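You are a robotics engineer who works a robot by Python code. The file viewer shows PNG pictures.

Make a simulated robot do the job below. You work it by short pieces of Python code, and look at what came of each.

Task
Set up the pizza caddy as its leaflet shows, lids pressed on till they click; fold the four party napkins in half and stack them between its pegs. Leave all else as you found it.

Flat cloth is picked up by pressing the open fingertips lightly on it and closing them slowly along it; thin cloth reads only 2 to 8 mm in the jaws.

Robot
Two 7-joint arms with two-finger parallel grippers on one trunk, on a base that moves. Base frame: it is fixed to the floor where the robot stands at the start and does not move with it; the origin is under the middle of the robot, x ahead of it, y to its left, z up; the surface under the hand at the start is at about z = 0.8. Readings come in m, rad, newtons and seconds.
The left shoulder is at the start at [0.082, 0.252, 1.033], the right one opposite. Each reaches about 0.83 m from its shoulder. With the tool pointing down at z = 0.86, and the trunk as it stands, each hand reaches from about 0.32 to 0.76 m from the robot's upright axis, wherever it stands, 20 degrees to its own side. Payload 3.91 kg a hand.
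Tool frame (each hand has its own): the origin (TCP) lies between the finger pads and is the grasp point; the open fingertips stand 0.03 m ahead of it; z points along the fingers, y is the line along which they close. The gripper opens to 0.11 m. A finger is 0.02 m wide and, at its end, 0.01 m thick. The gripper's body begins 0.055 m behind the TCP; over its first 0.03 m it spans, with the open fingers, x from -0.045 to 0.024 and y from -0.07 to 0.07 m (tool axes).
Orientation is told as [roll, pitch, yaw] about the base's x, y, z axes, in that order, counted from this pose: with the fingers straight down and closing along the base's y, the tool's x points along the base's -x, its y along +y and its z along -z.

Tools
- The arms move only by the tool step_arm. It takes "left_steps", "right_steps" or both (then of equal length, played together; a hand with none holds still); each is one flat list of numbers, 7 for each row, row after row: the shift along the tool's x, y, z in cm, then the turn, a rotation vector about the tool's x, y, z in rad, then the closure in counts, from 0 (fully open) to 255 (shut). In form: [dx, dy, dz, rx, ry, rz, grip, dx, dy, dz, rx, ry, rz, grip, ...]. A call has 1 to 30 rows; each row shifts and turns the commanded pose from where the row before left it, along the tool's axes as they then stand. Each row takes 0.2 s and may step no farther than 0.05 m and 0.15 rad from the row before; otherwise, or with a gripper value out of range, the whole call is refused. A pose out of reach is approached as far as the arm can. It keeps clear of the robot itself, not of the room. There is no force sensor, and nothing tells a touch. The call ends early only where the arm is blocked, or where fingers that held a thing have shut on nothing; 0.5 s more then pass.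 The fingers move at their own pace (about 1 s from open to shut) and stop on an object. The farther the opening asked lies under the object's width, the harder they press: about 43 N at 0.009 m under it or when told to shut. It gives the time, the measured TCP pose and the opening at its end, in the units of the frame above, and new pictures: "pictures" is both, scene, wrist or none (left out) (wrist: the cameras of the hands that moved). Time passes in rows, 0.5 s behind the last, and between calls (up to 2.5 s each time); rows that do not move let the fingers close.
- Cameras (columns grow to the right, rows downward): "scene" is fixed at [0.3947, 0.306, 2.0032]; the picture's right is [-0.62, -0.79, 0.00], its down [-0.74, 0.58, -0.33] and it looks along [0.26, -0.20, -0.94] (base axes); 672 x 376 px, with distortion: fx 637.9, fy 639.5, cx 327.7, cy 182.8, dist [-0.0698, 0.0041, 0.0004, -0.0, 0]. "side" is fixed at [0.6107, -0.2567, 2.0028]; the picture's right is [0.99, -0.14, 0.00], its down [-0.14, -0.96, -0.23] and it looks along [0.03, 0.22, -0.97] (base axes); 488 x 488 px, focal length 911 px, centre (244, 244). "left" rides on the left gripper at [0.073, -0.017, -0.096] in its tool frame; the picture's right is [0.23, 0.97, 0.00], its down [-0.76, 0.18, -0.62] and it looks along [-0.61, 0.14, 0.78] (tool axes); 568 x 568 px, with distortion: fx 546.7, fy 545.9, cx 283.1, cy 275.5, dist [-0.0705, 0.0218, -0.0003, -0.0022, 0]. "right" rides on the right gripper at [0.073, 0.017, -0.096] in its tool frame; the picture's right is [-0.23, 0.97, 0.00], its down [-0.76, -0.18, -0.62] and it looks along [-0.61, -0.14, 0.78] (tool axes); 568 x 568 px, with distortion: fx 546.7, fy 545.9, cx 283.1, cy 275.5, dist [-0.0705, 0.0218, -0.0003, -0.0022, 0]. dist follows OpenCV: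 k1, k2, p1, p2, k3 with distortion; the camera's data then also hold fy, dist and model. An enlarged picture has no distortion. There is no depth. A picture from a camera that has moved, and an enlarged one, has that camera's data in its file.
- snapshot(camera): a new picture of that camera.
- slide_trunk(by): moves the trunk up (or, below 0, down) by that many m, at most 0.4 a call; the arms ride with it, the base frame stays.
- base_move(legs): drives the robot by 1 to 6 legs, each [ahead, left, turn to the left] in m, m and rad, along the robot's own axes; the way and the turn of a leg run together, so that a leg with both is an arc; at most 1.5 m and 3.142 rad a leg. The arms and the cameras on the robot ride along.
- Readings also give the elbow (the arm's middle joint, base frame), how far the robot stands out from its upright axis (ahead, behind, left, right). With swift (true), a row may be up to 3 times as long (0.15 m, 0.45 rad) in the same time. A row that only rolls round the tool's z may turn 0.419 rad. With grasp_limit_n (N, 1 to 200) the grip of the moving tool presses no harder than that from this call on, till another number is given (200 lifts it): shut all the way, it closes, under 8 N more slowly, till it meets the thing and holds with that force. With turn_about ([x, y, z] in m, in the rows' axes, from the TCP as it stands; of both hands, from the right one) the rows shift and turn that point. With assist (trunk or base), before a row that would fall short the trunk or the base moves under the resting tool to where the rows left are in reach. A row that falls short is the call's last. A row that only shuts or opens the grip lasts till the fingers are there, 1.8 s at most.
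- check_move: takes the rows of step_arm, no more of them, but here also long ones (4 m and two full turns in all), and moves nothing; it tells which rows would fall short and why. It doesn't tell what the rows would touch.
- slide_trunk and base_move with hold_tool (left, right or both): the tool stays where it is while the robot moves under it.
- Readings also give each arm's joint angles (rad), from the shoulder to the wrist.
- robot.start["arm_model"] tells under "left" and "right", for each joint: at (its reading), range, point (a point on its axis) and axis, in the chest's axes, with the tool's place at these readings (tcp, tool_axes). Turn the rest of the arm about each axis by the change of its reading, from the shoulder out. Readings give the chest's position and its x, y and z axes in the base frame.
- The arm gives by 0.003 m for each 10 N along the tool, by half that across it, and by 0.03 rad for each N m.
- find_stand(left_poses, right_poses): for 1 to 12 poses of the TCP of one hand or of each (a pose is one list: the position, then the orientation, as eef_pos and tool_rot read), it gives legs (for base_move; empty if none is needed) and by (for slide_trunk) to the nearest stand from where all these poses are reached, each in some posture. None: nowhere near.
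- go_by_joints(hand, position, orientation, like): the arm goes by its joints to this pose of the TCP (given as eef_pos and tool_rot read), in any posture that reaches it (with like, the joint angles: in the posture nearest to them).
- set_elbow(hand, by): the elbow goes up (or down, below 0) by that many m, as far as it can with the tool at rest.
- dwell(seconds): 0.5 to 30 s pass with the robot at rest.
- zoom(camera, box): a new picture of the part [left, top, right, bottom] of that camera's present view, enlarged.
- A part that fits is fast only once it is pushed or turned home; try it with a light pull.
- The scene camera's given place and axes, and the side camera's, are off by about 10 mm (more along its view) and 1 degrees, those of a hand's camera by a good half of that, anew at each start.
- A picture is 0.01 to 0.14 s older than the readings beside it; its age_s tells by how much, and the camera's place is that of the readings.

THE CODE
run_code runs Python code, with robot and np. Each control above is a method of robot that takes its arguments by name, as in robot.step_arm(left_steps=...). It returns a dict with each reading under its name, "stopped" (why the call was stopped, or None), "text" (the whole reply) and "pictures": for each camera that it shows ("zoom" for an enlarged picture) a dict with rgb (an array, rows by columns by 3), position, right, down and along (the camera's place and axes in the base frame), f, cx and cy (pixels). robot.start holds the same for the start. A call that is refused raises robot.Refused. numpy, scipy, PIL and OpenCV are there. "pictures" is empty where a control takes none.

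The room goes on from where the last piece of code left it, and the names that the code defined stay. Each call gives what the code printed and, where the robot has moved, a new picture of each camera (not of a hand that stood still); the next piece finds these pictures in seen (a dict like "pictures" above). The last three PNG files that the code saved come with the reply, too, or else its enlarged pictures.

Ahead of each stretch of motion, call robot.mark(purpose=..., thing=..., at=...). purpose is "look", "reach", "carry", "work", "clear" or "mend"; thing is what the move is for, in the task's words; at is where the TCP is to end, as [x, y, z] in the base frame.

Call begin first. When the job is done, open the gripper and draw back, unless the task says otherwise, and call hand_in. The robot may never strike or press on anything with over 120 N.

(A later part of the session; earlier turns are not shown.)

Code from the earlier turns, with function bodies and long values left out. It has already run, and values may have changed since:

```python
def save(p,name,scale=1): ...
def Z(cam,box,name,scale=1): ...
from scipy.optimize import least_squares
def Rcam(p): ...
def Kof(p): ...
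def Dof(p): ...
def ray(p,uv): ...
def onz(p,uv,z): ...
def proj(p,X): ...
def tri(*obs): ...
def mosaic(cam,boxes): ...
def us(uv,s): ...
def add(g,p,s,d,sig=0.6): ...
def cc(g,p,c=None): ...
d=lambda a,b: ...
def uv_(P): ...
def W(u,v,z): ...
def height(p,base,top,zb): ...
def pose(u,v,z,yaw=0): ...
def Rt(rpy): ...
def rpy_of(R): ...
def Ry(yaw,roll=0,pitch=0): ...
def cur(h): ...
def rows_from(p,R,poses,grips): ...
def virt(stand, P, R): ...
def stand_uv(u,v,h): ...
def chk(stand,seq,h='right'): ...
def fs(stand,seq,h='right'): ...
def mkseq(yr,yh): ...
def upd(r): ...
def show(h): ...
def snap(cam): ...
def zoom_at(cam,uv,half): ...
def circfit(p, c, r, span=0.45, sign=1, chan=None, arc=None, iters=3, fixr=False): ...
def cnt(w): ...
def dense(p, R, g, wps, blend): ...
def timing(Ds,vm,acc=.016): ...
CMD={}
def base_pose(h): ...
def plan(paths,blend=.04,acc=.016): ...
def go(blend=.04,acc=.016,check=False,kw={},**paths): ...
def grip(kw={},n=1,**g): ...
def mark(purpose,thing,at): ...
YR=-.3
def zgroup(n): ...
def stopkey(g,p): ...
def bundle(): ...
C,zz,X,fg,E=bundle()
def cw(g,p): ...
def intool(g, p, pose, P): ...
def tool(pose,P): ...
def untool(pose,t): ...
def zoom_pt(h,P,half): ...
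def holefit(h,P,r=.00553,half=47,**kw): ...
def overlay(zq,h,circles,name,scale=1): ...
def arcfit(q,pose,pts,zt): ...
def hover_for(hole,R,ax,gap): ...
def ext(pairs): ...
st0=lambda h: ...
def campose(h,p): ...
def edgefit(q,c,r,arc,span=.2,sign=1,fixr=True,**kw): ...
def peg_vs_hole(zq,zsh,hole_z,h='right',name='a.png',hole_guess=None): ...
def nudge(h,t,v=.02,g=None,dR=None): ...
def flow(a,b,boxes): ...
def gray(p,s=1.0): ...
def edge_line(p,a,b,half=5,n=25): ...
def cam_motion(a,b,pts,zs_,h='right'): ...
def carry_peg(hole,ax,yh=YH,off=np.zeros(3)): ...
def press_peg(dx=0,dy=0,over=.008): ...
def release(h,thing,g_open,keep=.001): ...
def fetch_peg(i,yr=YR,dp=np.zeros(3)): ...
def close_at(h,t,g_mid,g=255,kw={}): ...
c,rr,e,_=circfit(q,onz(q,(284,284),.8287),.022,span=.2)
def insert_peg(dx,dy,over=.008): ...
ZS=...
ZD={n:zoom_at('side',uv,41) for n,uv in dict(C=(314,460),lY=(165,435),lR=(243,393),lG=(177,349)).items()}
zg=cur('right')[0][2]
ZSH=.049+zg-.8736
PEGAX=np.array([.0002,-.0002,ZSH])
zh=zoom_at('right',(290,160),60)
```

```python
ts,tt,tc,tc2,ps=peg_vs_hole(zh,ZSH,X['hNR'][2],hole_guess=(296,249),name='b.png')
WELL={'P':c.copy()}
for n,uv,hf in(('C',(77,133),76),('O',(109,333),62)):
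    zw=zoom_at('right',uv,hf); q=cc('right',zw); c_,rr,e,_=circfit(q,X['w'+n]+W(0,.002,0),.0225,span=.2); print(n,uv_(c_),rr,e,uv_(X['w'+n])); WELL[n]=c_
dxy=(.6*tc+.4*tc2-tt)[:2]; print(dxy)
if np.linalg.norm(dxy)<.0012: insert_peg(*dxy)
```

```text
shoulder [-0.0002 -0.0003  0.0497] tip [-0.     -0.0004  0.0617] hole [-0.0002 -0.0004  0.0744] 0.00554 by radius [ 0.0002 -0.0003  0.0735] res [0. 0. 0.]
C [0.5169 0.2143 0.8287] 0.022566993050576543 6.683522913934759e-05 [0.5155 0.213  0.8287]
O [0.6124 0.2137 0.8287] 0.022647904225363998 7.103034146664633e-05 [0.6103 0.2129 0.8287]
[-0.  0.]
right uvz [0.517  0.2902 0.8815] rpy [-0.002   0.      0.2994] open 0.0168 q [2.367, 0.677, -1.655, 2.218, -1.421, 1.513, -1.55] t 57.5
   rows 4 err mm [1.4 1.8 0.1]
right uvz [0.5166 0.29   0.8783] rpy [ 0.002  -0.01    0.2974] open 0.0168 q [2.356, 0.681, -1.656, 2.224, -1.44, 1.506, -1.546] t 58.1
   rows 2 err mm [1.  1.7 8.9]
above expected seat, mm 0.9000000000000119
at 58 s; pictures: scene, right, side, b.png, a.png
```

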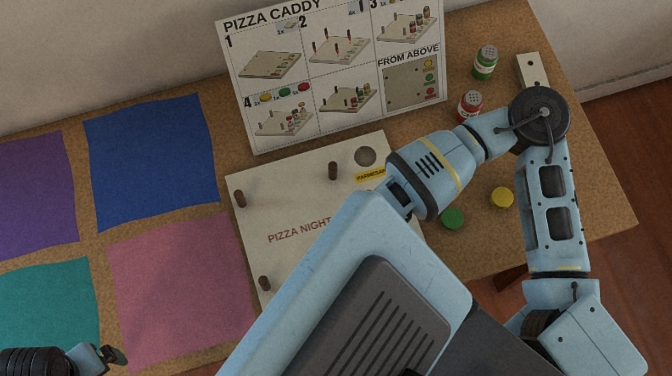

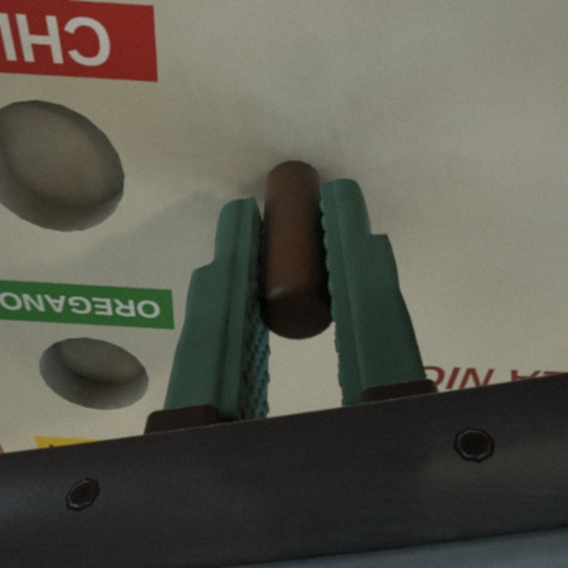

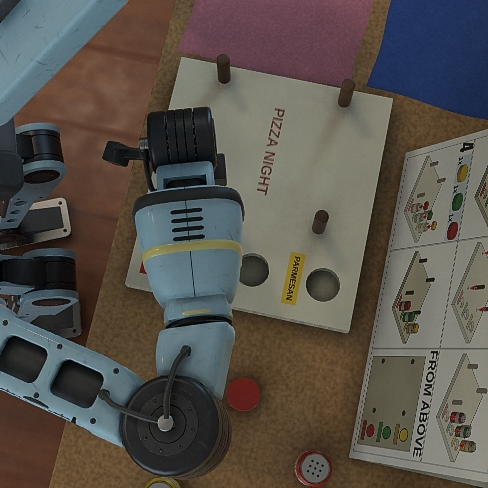

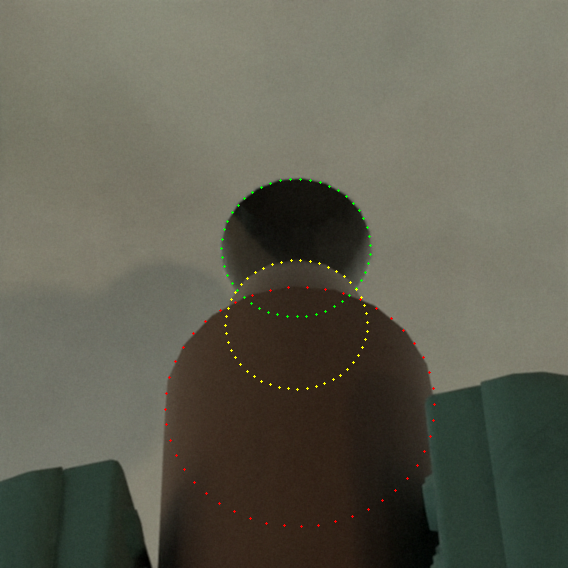

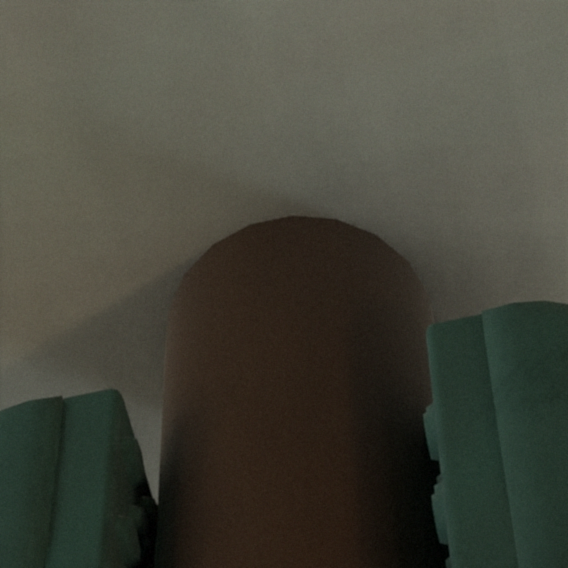

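```python
def circ_pts(q,pts,z):
    P=np.array([onz(q,p,z) for p in pts])[:,:2]
    s=least_squares(lambda x:np.linalg.norm(P-x[:2],axis=1)-x[2],[*P.mean(0),.02]); return np.r_[s.x[:2],z],s.x[2]
ZT=.8015
SH={}
for n,i,top,base in(('O',0,(210,128),[(102,250),(112,277),(135,294),(160,299),(188,292),(210,272)]),('C',1,(586,140),[(480,250),(490,277),(512,297),(540,303),(570,295),(595,271)]),('P',2,(983,132),[(843,205),(846,235),(866,264),(905,279),(940,271),(962,256)])):
    q=cc('scene',ZS[n]); f=lambda p:(p[0]-378*i+147,p[1])
    B,r=circ_pts(q,[f(p) for p in base],ZT); o,dd=ray(q,f(top)); t=((B-o)[:2]@dd[:2])/(dd[:2]@dd[:2]); T=o+t*dd
    print(n,uv_(B),r,'top',uv_(T)); SH[n]=(B,T)
qd=cc('side',ZD['C']); save(ZD['C'],'a.png')
LID={}
for n,i,cen in(('lY',0,(191,565)),('lR',1,(568,562)),('lG',2,(941,566))):
    q=cc('scene',ZS[n]); uvs=(cen[0]-378*i+147,cen[1]-378); c1,r1,e1,_=circfit(q,onz(q,uvs,.8155),.0215,span=.15,sign=0,arc=(-1.9,.9))
    q2=cc('side',ZD[n]); c2,r2,e2,_=circfit(q2,c1,.0215,span=.2,sign=0)
    print(n,uv_(c1),r1,uv_(c2),r2,uv_(X['lid'+n[1]])); LID[n[1]]=(c1+c2)/2
print(uv_(X['topC']))
```

```text
O [ 0.8241 -0.0923  0.8015] 0.020505628479748867 top [ 0.8241 -0.0924  0.8845]
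C [ 0.7371 -0.0206  0.8015] 0.020836341282769014 top [ 0.7373 -0.0204  0.8838]
P [ 0.5624 -0.0918  0.8015] 0.021561488619451872 top [ 0.5617 -0.0922  0.8835]
lY [ 0.5462 -0.0194  0.8155] 0.021389978151735916 [ 0.5463 -0.0193  0.8155] 0.021782188913992532 [ 0.5461 -0.019   0.8155]
lR [0.6329 0.0528 0.8155] 0.021606746530780634 [0.6329 0.0525 0.8155] 0.021682305358615005 [0.633  0.053  0.8155]
lG [0.5358 0.0913 0.8155] 0.021699095662786373 [0.5359 0.0912 0.8155] 0.021455955257627137 [0.5361 0.0915 0.8155]
[ 0.7371 -0.0199  0.8741]
at 58 s; pictures: a.png
```

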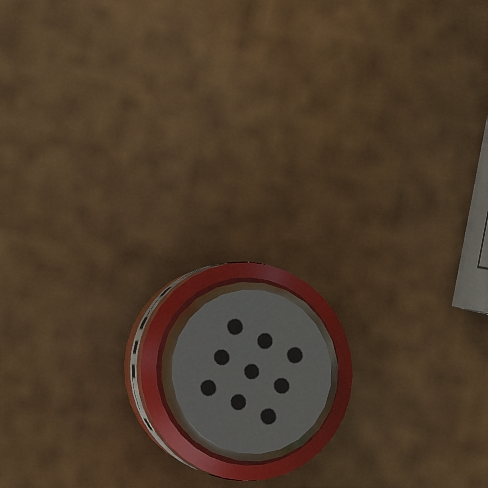

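```python
release('right','peg',150)
GS=cnt(.066); ZG=.868
def reach_shaker(n,yaw,dp=np.zeros(3)):
    p,R=CMD['right']; g=np.r_[((SH[n][0]+SH[n][1])/2)[:2],ZG]+dp; name={'P':'parmesan','O':'oregano','C':'chili'}[n]+' shaker'
    path=[(np.r_[p[:2],.96],R),(np.r_[g[:2],.96],Ry(yaw),GS),(g,Ry(yaw),None,.03)]
    c=go(right=path,check=True,blend=.035); print(c)
    if 'every' in c[1]:
        mark('reach',name,g); go(right=path,blend=.035)
reach_shaker('P',0.)
zh=zoom_at('right',(290,250),150); save(zh,'a.png',1.5)
```

```text
(15, 'every row is in reach')
right uvz [ 0.5632 -0.0908  0.8669] rpy [-0.002   0.      0.0044] open 0.0658 q [2.347, 1.885, -1.639, 2.22, -1.55, 1.695, -2.447] t 62.1
   rows 15 err mm [ 1.1  1.2 -1.1]
at 62 s; pictures: scene, right, side, a.png
```

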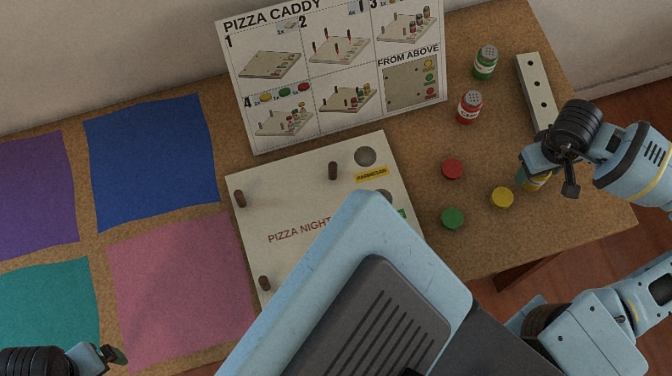

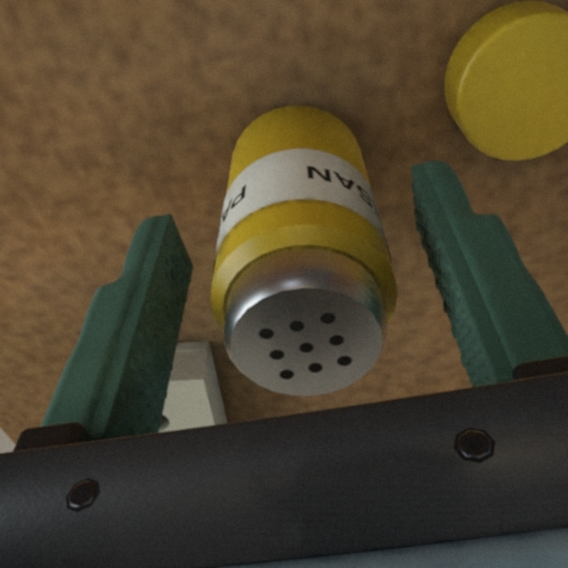

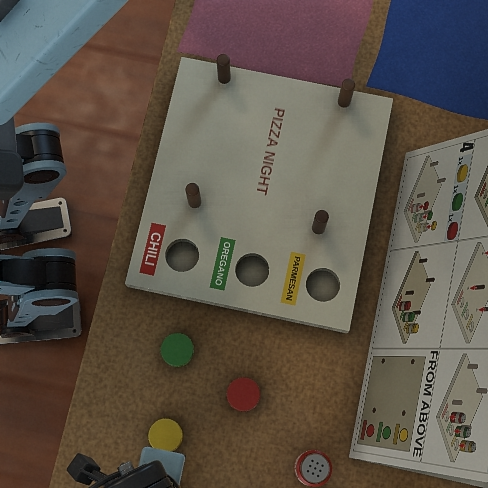

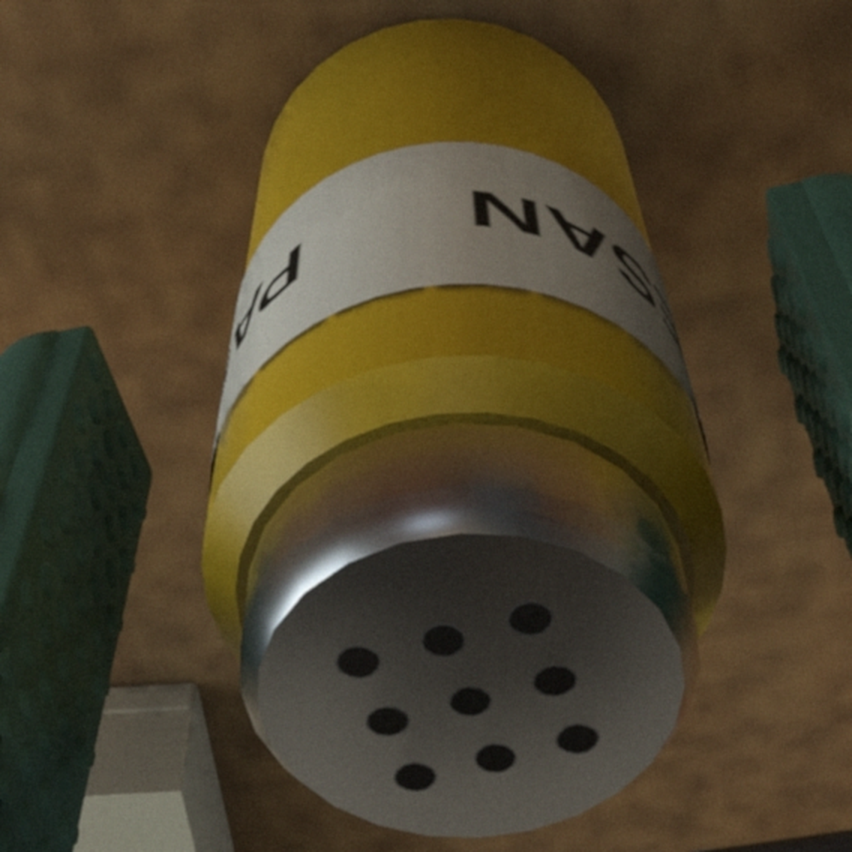

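```python
ps=campose('right',zh); q=cc('right',zh); yaw=np.arctan2(ps[1][1,0],ps[1][0,0])
base=[us(p,1.5) for p in[(263,155),(277,115),(310,72),(370,33),(445,19),(520,34),(575,68),(610,108)]]
for z_ in(.800,.8015,.803): B,r=circ_pts(q,base,z_); print('base',z_,tool(ps,B),r)
for z_ in(.882,.884,.886): print('top',z_,tool(ps,onz(q,us((470,701),1.5),z_)))
shp=[us(p,1.5) for p in[(204,560),(226,488),(275,420),(370,368),(460,355),(560,368),(650,412),(712,490),(726,555)]]
for z_ in(.864,.867,.870): B,r=circ_pts(q,shp,z_); print('shoulder',z_,tool(ps,B),r)
neck=[us(p,1.5) for p in[(247,570),(280,498),(350,445),(465,421),(580,440),(650,495),(685,560)]]
for z_ in(.868,.870,.872): B,r=circ_pts(q,neck,z_); print('neck',z_,tool(ps,B),r)
```

```text
base 0.8 [-0.0033  0.0003  0.0669] 0.022488688801248286
base 0.8015 [-0.0025  0.0005  0.0654] 0.02228871386213311
base 0.803 [-0.0018  0.0006  0.0639] 0.022088738923031488
top 0.882 [-0.0058  0.0009 -0.0151]
top 0.884 [-0.0038  0.0013 -0.0171]
top 0.886 [-0.0018  0.0016 -0.0191]
shoulder 0.864 [-0.0078  0.0005  0.0029] 0.023287688870298667
shoulder 0.867 [-0.0052  0.0009 -0.0001] 0.022620332543883653
shoulder 0.87 [-0.0027  0.0014 -0.0031] 0.021952976217330437
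neck 0.868 [-0.0074  0.0005 -0.0011] 0.019302168382074204
neck 0.87 [-0.0056  0.0008 -0.0031] 0.018918756382592685
neck 0.872 [-0.0038  0.0012 -0.0051] 0.01853534438302227
at 62 s; pictures: none, as the robot has not moved
```

```python
close_at('right',[-.0022,.0007,0],135); zg=cur('right')[0][2]; ZB=zg-ZT
zq0=zoom_at('right',(295,160),90)
def base_fit(zq,zb,c0=(0,0),r=.022,fixr=True,span=.15):
    ps=campose('right',zq); q=cc('right',zq); yaw=np.arctan2(ps[1][1,0],ps[1][0,0])
    c,rr,e,_=circfit(q,untool(ps,[c0[0],c0[1],zb]),r,span=span,sign=0,arc=(yaw-1.15,yaw+.75),fixr=fixr); return c,rr,e,ps
c,rr,e,ps=base_fit(zq0,ZB,fixr=False); print(tool(ps,c),rr,e); c,rr,e,ps=base_fit(zq0,ZB); AX=tool(ps,c); print(AX,e)
overlay(zq0,'right',[(c,.022,(255,0,0))],'a.png');
def carry_shaker(n,yh,zc=.965):
    p,R=CMD['right']; name={'P':'parmesan','O':'oregano','C':'chili'}[n]+' shaker'
    h1=hover_for(WELL[n]-W(.001,.0015,0),Ry(yh),AX,.012)
    path=[(np.r_[p[:2],zc],R),(np.r_[h1[:2],zc],Ry(yh)),(h1,Ry(yh),None,.03)]
    c=go(right=path,check=True,blend=.04); print(c)
    if 'every' in c[1]:
        mark('carry',name,h1); go(right=path,blend=.04)
carry_shaker('P',.1,.955)
zh=zoom_at('right',(295,150),95); save(zh,'b.png',1.5)
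```

```text
right uvz [ 0.5657 -0.0898  0.8681] rpy [-0.002   0.      0.0044] open 0.0418 q [2.346, 1.876, -1.634, 2.215, -1.548, 1.695, -2.442] t 63.4
[ 0.0003 -0.0009  0.0666] 0.021985220402201692 2.681797321360882e-05
[ 0.0003 -0.0009  0.0666] 2.99037740977455e-05
(13, 'every row is in reach')
right uvz [0.7059 0.2162 0.9067] rpy [0.003  0.002  0.0984] open 0.0418 q [2.285, 0.838, -1.559, 1.686, -1.473, 1.663, -2.026] t 66.6
   rows 13 err mm [ 1.1  1.8 -0.6]
at 67 s; pictures: scene, right, side, a.png, b.png
```

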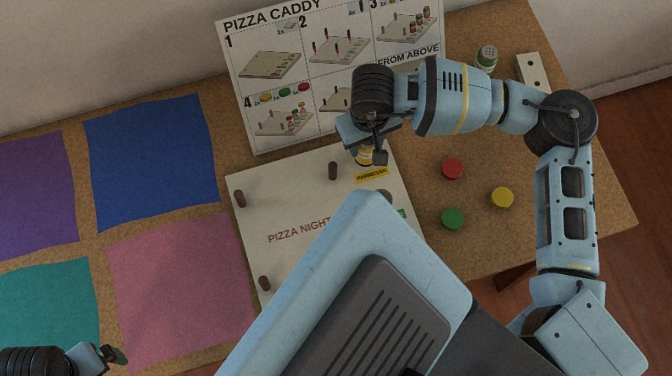

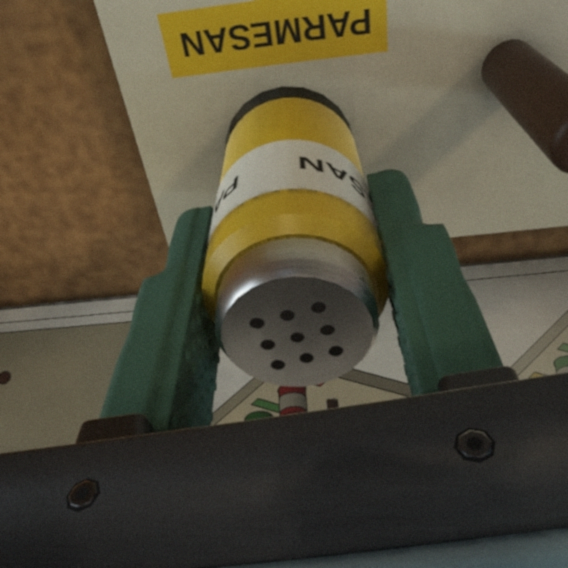

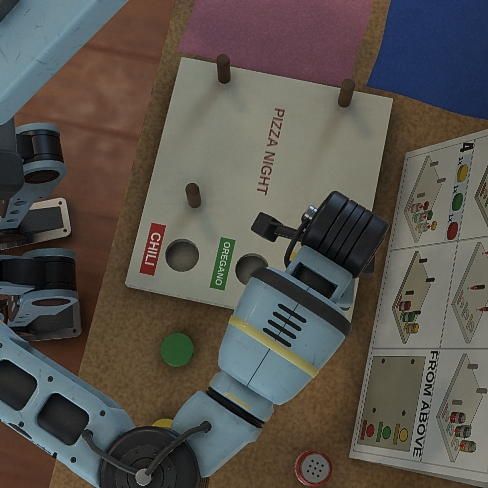

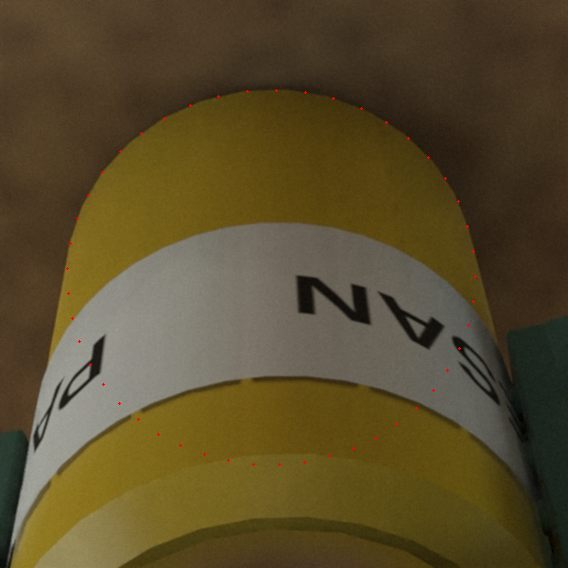

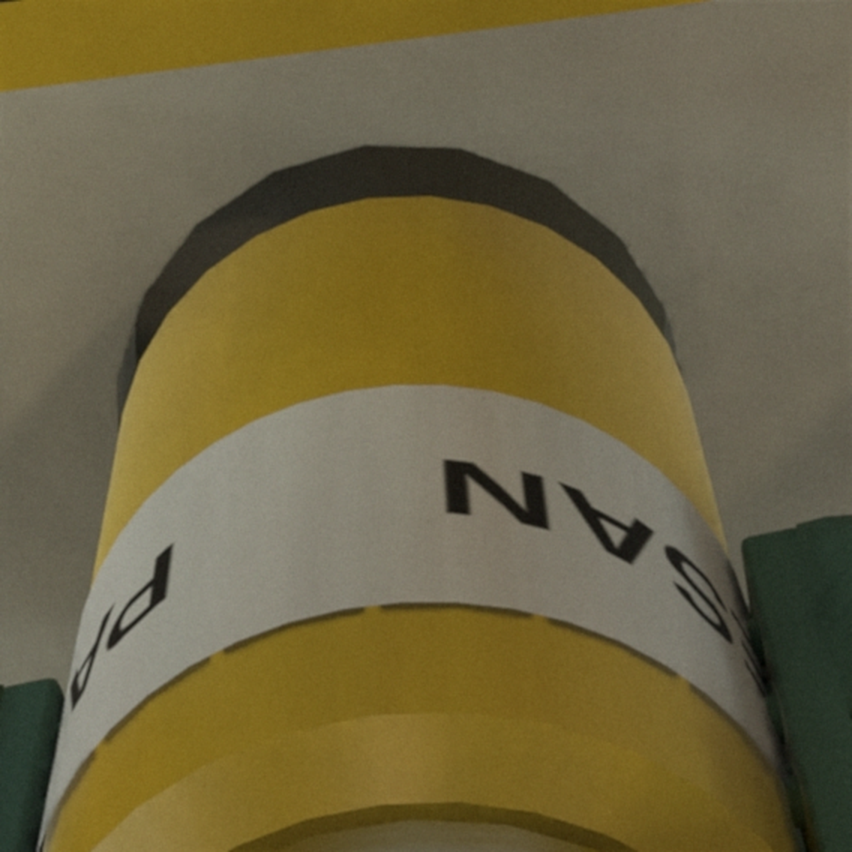

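```python
def shaker_vs_well(zq,n,name='a.png'):
    c,rr,e,ps=base_fit(zq,ZB,AX[:2],span=.06); q=cc('right',zq); yaw=np.arctan2(ps[1][1,0],ps[1][0,0])
    g=untool(ps,[AX[0],AX[1],ps[0][2]-.8290])
    w,rw,e2,_=circfit(q,g,.02255,span=.12,sign=1,arc=(yaw-1.1,yaw+.7),fixr=True)
    overlay(zq,'right',[(c,.022,(255,0,0)),(w,.02255,(0,255,0))],name)
    a,b=tool(ps,c),tool(ps,w); print('foot',a,'well',b,'diff',b-a,np.round([e,e2],5)); return b-a
dd=shaker_vs_well(zh,'P')
```

```text
foot [ 0.0003 -0.0009  0.0666] well [-0.0004 -0.0015  0.0777] diff [-0.0006 -0.0006  0.0111] [0.     0.0001]
at 67 s; pictures: a.png
```

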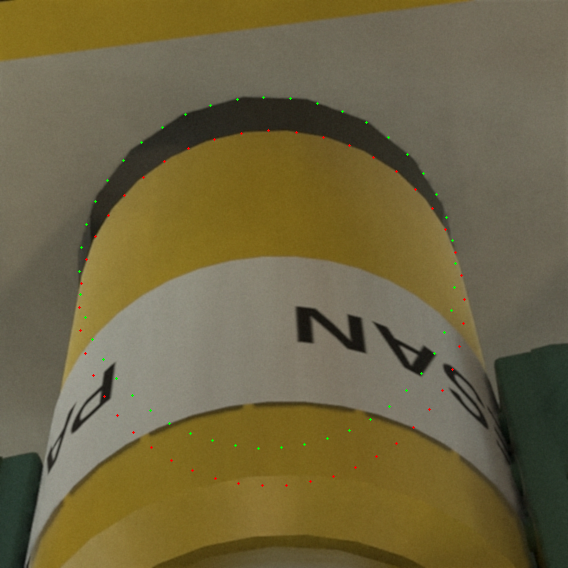

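```python
def insert_shaker(n,dd,over=.006):
    name={'P':'parmesan','O':'oregano','C':'chili'}[n]+' shaker'
    p,R=CMD['right']; z0=cur('right')[0][2]-dd[2]; a=p+R@np.array([dd[0]+.0003,dd[1]-.0002,.005]); b=np.r_[a[:2],z0-.007]
    mark('carry',name,np.r_[a[:2],z0-.015]); go(right=[(a,R,None,.008),(b,R,None,.007)],blend=.002)
    if cur('right')[0][2]-b[2]>.002: print('did not enter'); return False
    go(right=[(np.r_[a[:2],z0-.015-over],R,None,.008)])
    print('depth in well, mm',(z0-cur('right')[0][2])*1000); return True
insert_shaker('P',dd)
```

```text
right uvz [0.7074 0.2151 0.8883] rpy [0.003  0.     0.0984] open 0.0418 q [2.253, 0.843, -1.567, 1.695, -1.501, 1.632, -2.026] t 67.5
   rows 3 err mm [ 2.2  1.5 -0.3]
right uvz [0.7068 0.215  0.8782] rpy [ 0.003  -0.002   0.0974] open 0.0418 q [2.26, 0.846, -1.606, 1.698, -1.501, 1.597, -2.026] t 68.2
   rows 2 err mm [1.6 1.3 3.6]
depth in well, mm 17.440122970282633
at 68 s; pictures: scene, right, side
```

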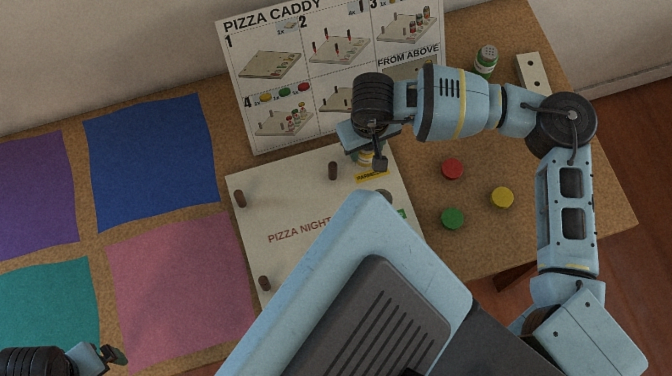

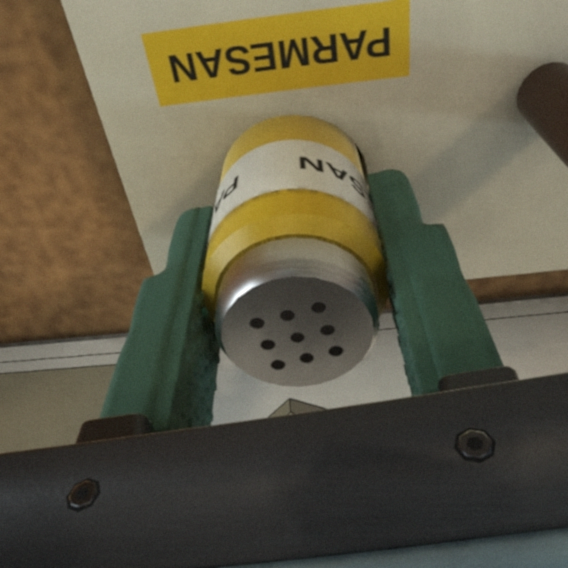

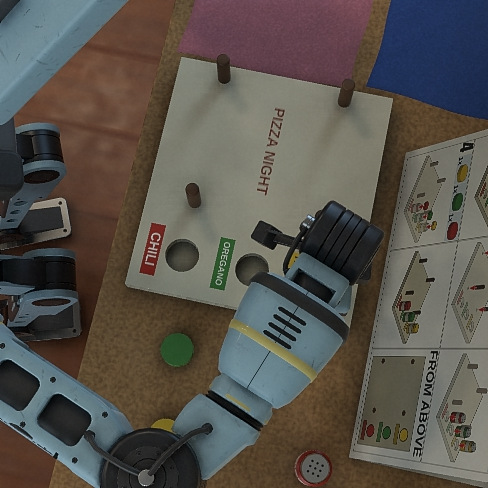

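```python
release('right','parmesan shaker',GS)
reach_shaker('O',-.35,dp=W(.001,0,0))
def shaker_axis():
    zq=zoom_at('right',(295,160),90); zb=cur('right')[0][2]-ZT
    c,rr,e,ps=base_fit(zq,zb,span=.3); c,rr,e,ps=base_fit(zq,zb,tool(ps,c)[:2],span=.1); overlay(zq,'right',[(c,.022,(255,255,0))],'a.png'); print('axis',tool(ps,c),e); return tool(ps,c)
ax=shaker_axis()
```

```text
(14, 'every row is in reach')
right uvz [ 0.8266 -0.0912  0.8672] rpy [ 0.003  -0.002  -0.3466] open 0.0658 q [2.232, 1.136, -1.602, 1.047, -1.56, 1.609, -2.524] t 72.0
   rows 14 err mm [ 1.5  1.2 -0.8]
axis [0.0019 0.003  0.0657] 3.220098119472749e-05
at 72 s; pictures: scene, right, side, a.png
```

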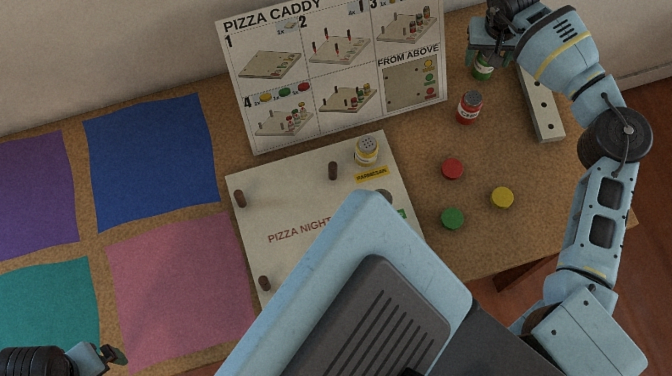

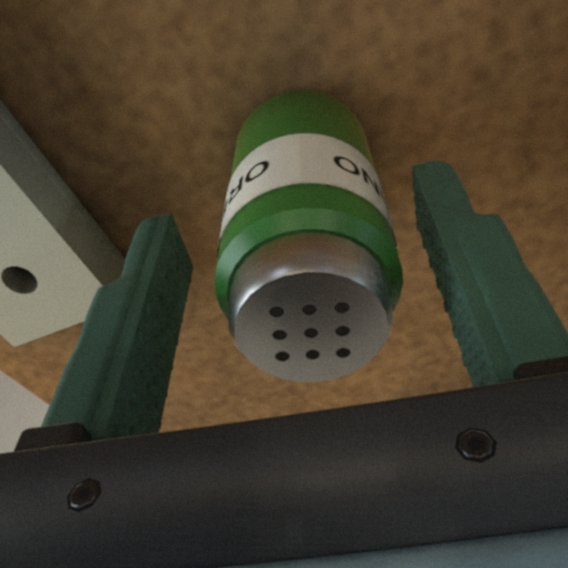

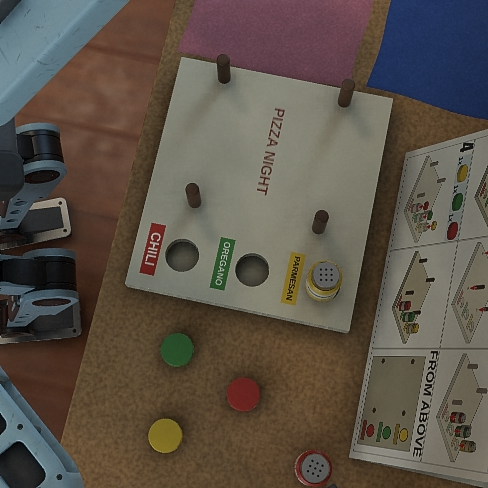

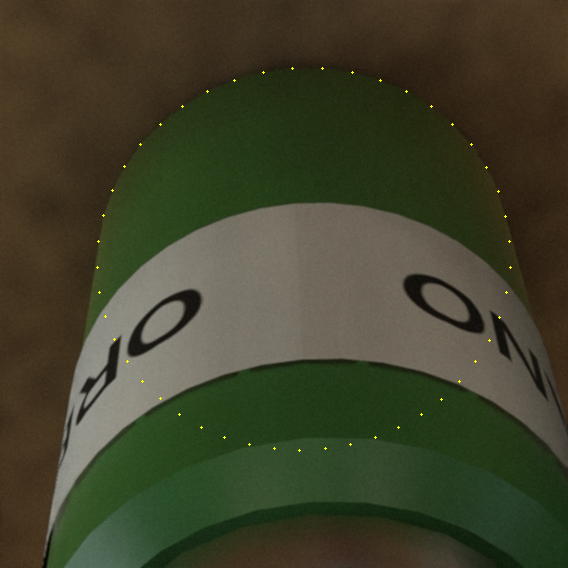

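```python
close_at('right',[ax[0],ax[1]+.0005,0],135); ZB=cur('right')[0][2]-ZT
AX=shaker_axis()
carry_shaker('O',.15,.975)
zh=zoom_at('right',(295,150),95); dd=shaker_vs_well(zh,'O','b.png')
```

```text
right uvz [ 0.8261 -0.0866  0.8672] rpy [ 0.003  -0.002  -0.3466] open 0.0418 q [2.231, 1.134, -1.6, 1.061, -1.56, 1.609, -2.51] t 73.1
axis [-0.0002 -0.0003  0.0657] 3.705718263139618e-05
(15, 'every row is in reach')
right uvz [0.6125 0.2142 0.9056] rpy [0.     0.002  0.1524] open 0.0418 q [2.328, 0.929, -1.576, 2.053, -1.422, 1.637, -1.805] t 76.7
   rows 15 err mm [ 1.3  1.7 -0.8]
foot [-0.0002 -0.0004  0.0657] well [0.0002 0.0002 0.0767] diff [0.0004 0.0006 0.011 ] [0.     0.0001]
at 77 s; pictures: scene, right, side, a.png, b.png
```

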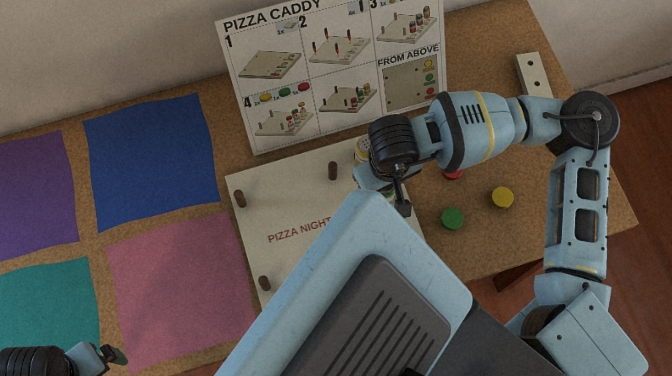

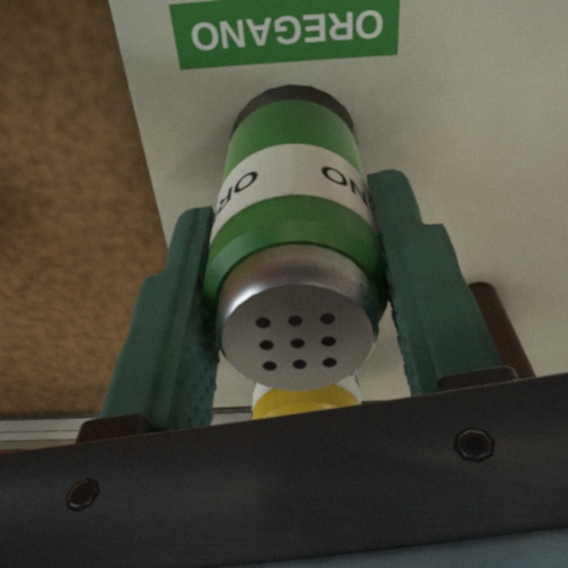

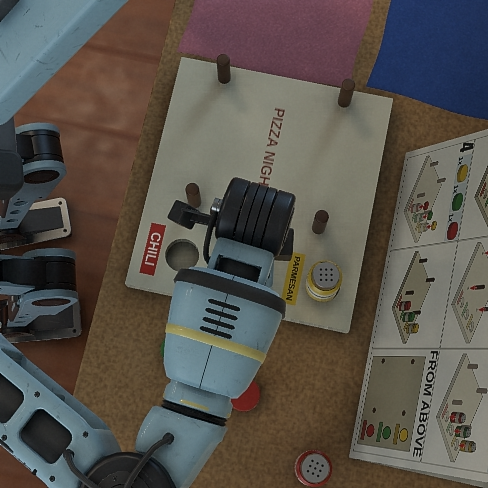

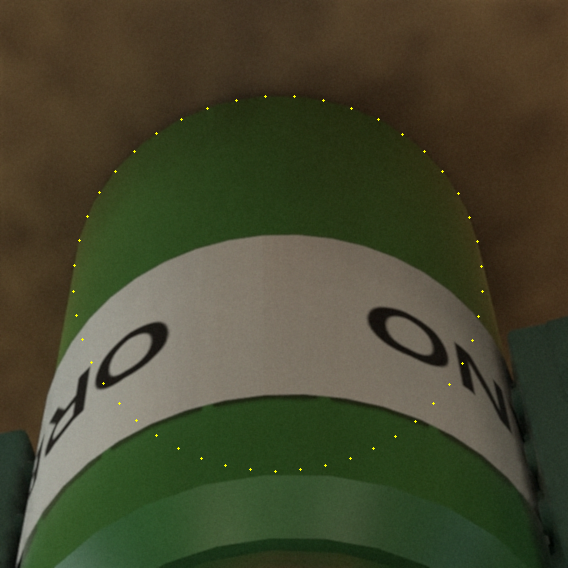

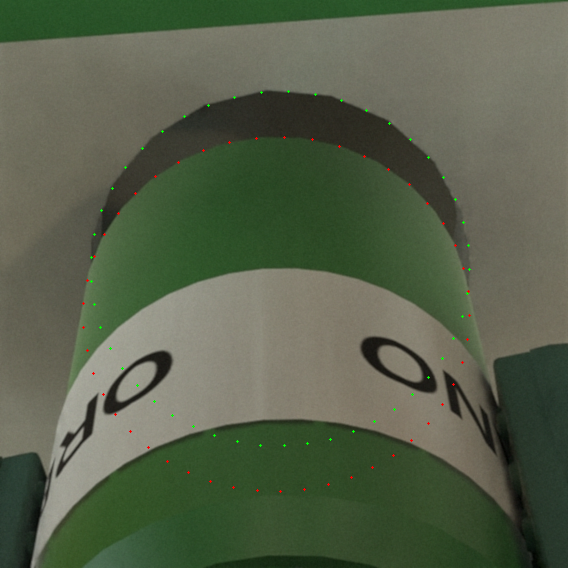

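```python
if insert_shaker('O',dd+[0,.0002,0],over=.008):
    release('right','oregano shaker',GS)
    reach_shaker('C',-.15,dp=W(.001,.002,0)); ax=shaker_axis()
```

```text
right uvz [0.6124 0.2145 0.8875] rpy [ 0.     -0.002   0.1504] open 0.0418 q [2.292, 0.932, -1.59, 2.065, -1.466, 1.609, -1.799] t 77.8
   rows 3 err mm [ 2.   1.6 -0.1]
right uvz [0.612  0.2145 0.8777] rpy [-0.002  -0.009   0.1514] open 0.0418 q [2.269, 0.934, -1.597, 2.07, -1.494, 1.593, -1.796] t 78.6
   rows 3 err mm [1.5 1.5 6.1]
depth in well, mm 16.865033231175385
(13, 'every row is in reach')
right uvz [ 0.7391 -0.0173  0.8671] rpy [ 0.001   0.     -0.1446] open 0.0658 q [2.274, 1.311, -1.639, 1.628, -1.538, 1.607, -2.32] t 82.2
   rows 13 err mm [ 0.9  1.2 -0.9]
axis [-0.0011 -0.0006  0.0656] 3.110561057633604e-05
at 82 s; pictures: scene, right, side, a.png
```

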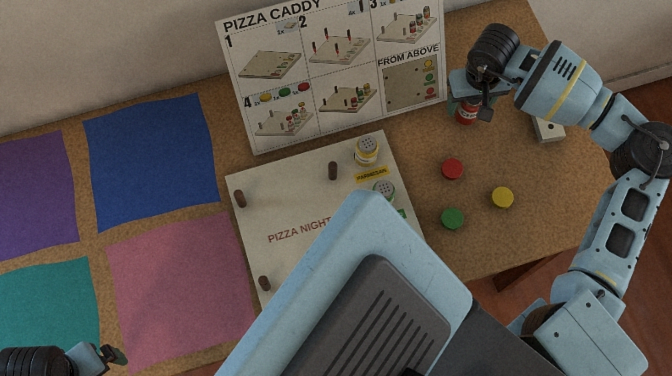

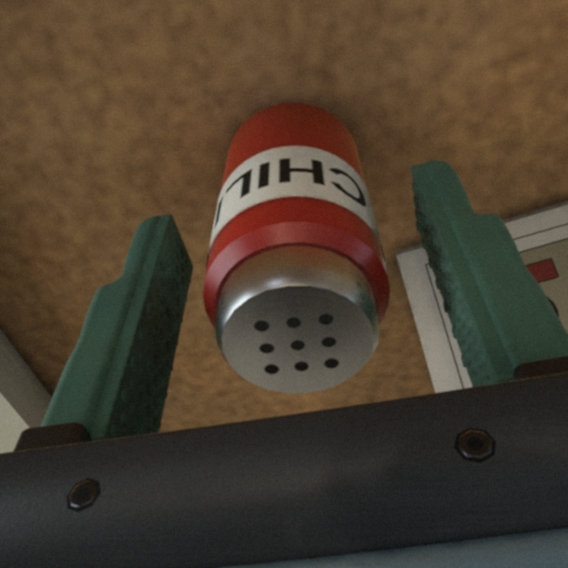

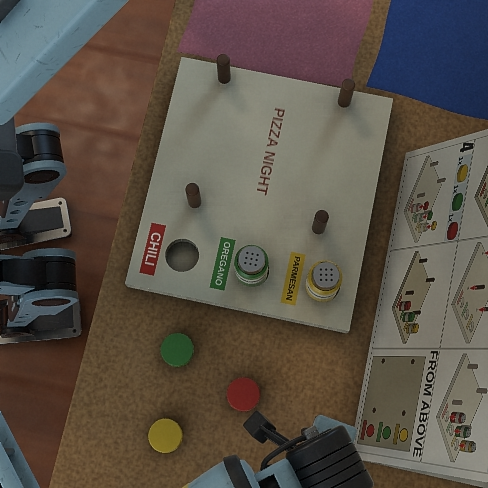

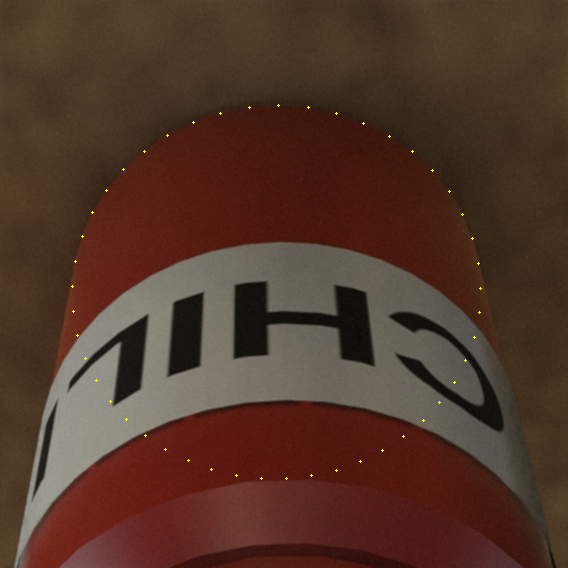

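```python
grip(right=255); ZB=cur('right')[0][2]-ZT
AX=shaker_axis()
carry_shaker('C',.2,.952)
zh=zoom_at('right',(295,150),95); dd=shaker_vs_well(zh,'C','b.png')
```

```text
right uvz [ 0.7392 -0.0172  0.8671] rpy [ 0.002   0.     -0.1526] open 0.0418 q [2.272, 1.311, -1.637, 1.628, -1.539, 1.607, -2.311] t 83.2
axis [-0.0006 -0.0005  0.0656] 1.913108250520615e-05
(12, 'every row is in reach')
right uvz [0.5162 0.2152 0.9058] rpy [0.002  0.004  0.1964] open 0.0418 q [2.368, 0.935, -1.567, 2.361, -1.36, 1.602, -1.548] t 86.1
   rows 12 err mm [ 1.   2.  -0.5]
foot [-0.0006 -0.0007  0.0656] well [-0.0014 -0.0015  0.0766] diff [-0.0008 -0.0008  0.011 ] [0.     0.0001]
at 86 s; pictures: scene, right, side, a.png, b.png
```

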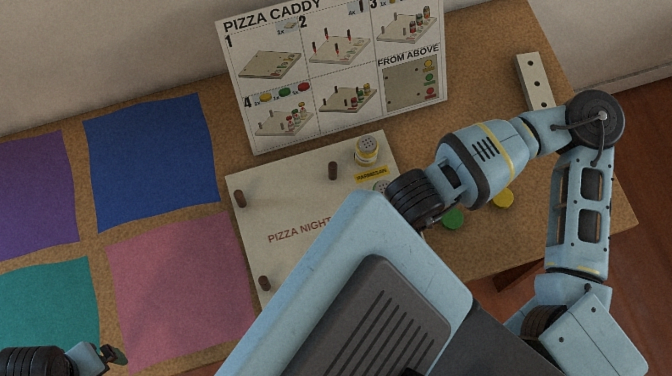

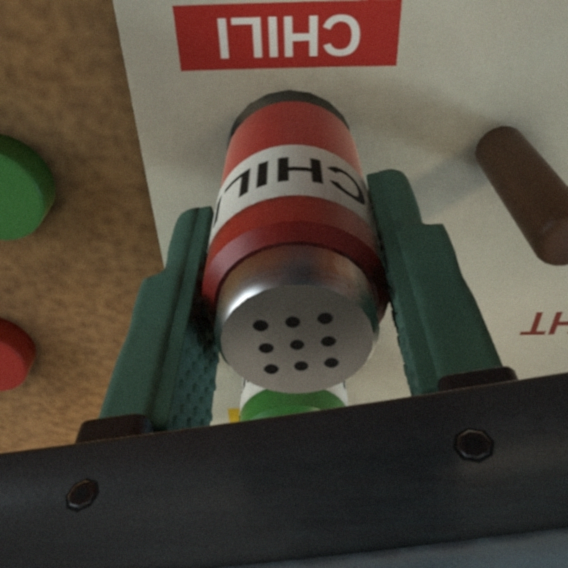

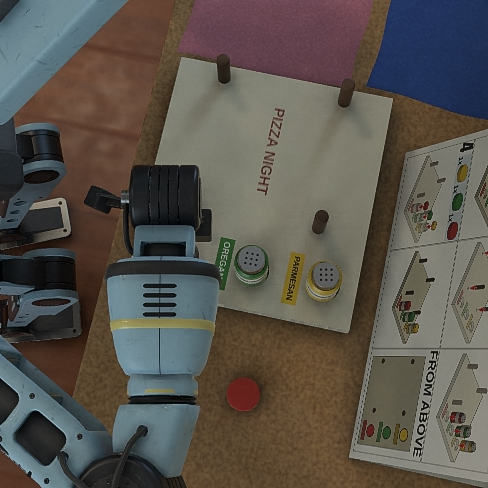

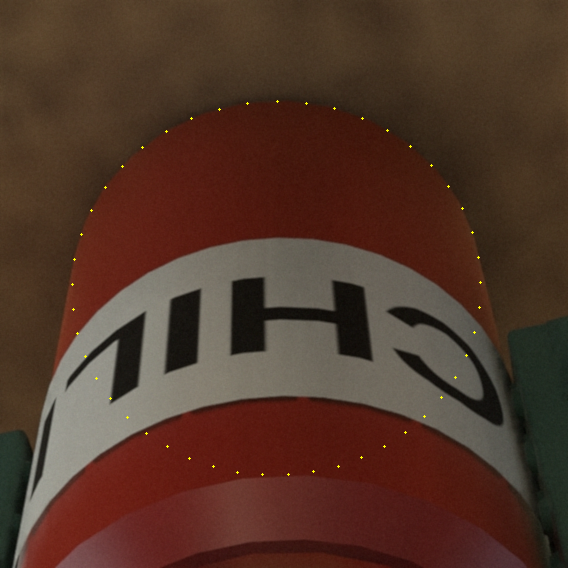

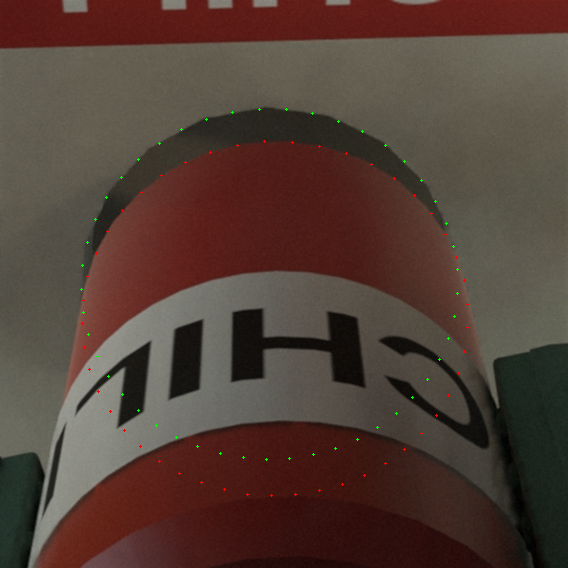

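```python
SEAT={'P':(W(.7068,.215,.8782)+Ry(.1)@[.0003,-.0009,.0666],.1),'O':(W(.612,.2145,.8777)+Ry(.15)@[-.0002,-.0004,.0657],.15)}
LN={'Y':'yellow lid','G':'green lid','R':'red lid'}
def reach_lid(n,yaw,dp=np.zeros(3)):
    p,R=CMD['right']; g=np.r_[LID[n][:2],.836]+dp
    path=[(np.r_[p[:2],max(.945,p[2]+.03)],R),(np.r_[g[:2],.915],Ry(yaw),GS),(g,Ry(yaw),None,.03)]
    c=go(right=path,check=True,blend=[.015,.05,0]); print(c)
    if 'every' in c[1]:
        mark('reach',LN[n],g); go(right=path,blend=[.015,.05,0])
if insert_shaker('C',dd+[0,.0002,0],over=.008):
    SEAT['C']=(cur('right')[0]+Ry(.2)@AX,.2)
    release('right','chili shaker',GS)
    reach_lid('Y',0.,dp=W(.002,.0005,0))
    zh=zoom_at('right',(290,215),115); save(zh,'a.png',1.5)
```

```text
right uvz [0.5177 0.2137 0.8876] rpy [0.002  0.     0.1964] open 0.0418 q [2.328, 0.942, -1.588, 2.374, -1.419, 1.58, -1.548] t 86.9
   rows 3 err mm [ 1.8  1.2 -0.2]
right uvz [0.5178 0.2135 0.876 ] rpy [ 0.     -0.005   0.1964] open 0.0418 q [2.3, 0.944, -1.602, 2.381, -1.463, 1.567, -1.543] t 87.8
   rows 3 err mm [1.9 1.  4.2]
depth in well, mm 18.76102731606233
(11, 'every row is in reach')
right uvz [ 0.5495 -0.0178  0.835 ] rpy [0.003  0.003  0.0044] open 0.0658 q [2.265, 1.754, -1.693, 2.367, -1.595, 1.567, -2.173] t 91.2
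   rows 11 err mm [ 1.2  1.1 -1. ]
at 91 s; pictures: scene, right, side, a.png
```

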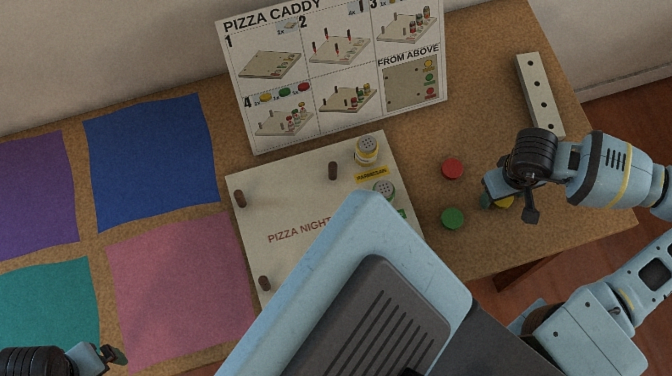

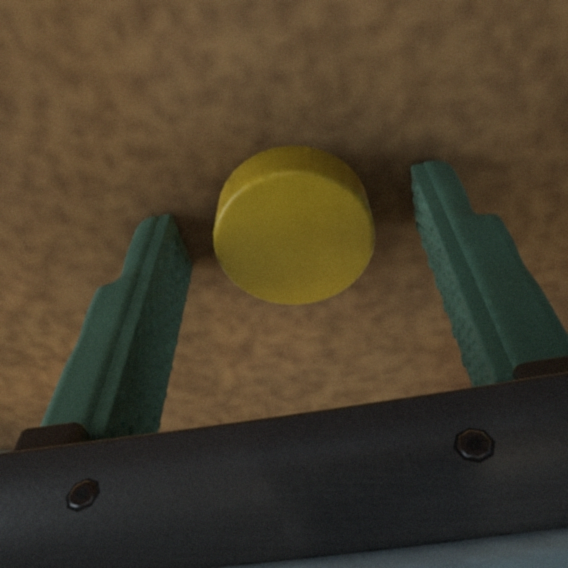

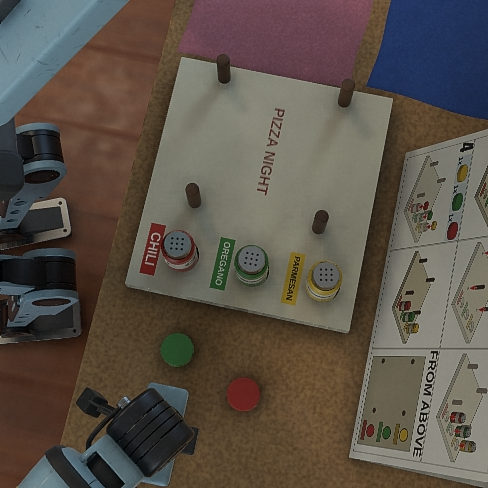

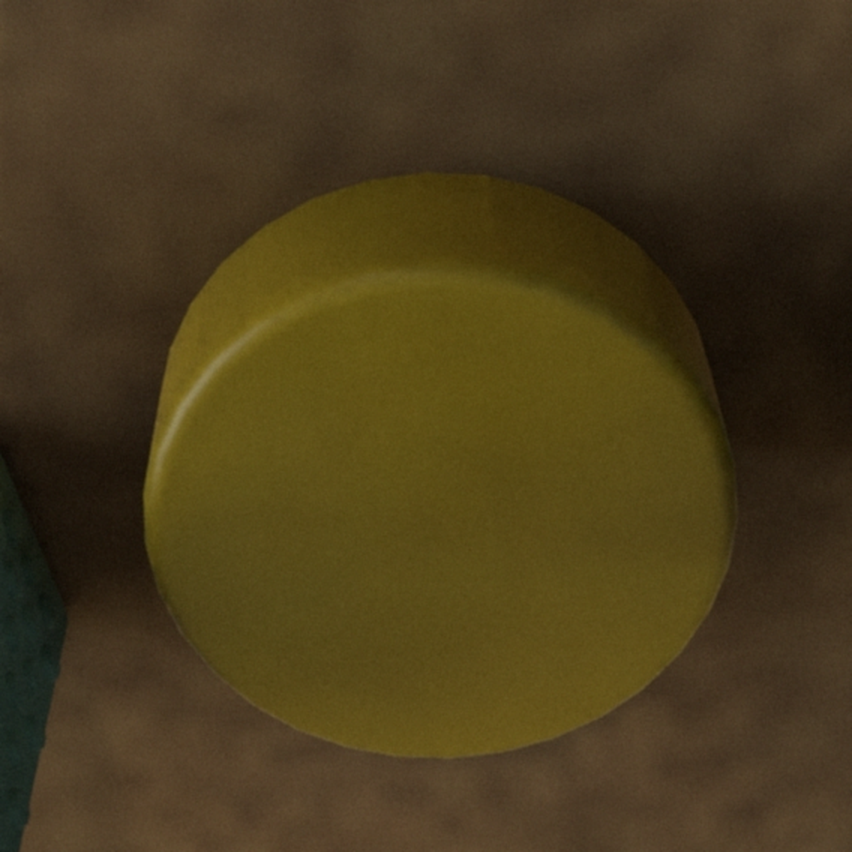

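```python
def lid_fit(zq,zb,c0=(0,0),r=.022,fixr=True,name='a.png',span=.12):
    ps=campose('right',zq); q=cc('right',zq); yaw=np.arctan2(ps[1][1,0],ps[1][0,0])
    c,rr,e,_=circfit(q,untool(ps,[c0[0],c0[1],zb]),r,span=span,sign=0,arc=(yaw-1.1,yaw+.8),fixr=fixr)
    tb=tool(ps,c)
    c2,r2,e2,_=circfit(q,untool(ps,[tb[0],tb[1],zb-.015]),r,span=span,sign=0,arc=(yaw+np.pi-1.3,yaw+np.pi+1.2),fixr=fixr)
    if name: overlay(zq,'right',[(c,rr,(255,0,0)),(c2,r2,(0,0,255))],name)
    print('rim',tb,round(rr,5),'top',tool(ps,c2),round(r2,5),np.round([e,e2],5)); return tb,tool(ps,c2)
zb=cur('right')[0][2]-ZT
lid_fit(zh,zb,fixr=False); tb,tt=lid_fit(zh,zb,r=.0218)
```

```text
rim [-0.0007 -0.0006  0.0335] 0.0217 top [-0.0004 -0.0005  0.0185] 0.02144 [0. 0.]
rim [-0.0008 -0.0006  0.0335] 0.0218 top [ 0.     -0.0006  0.0185] 0.0218 [0.     0.0001]
at 91 s; pictures: a.png
```

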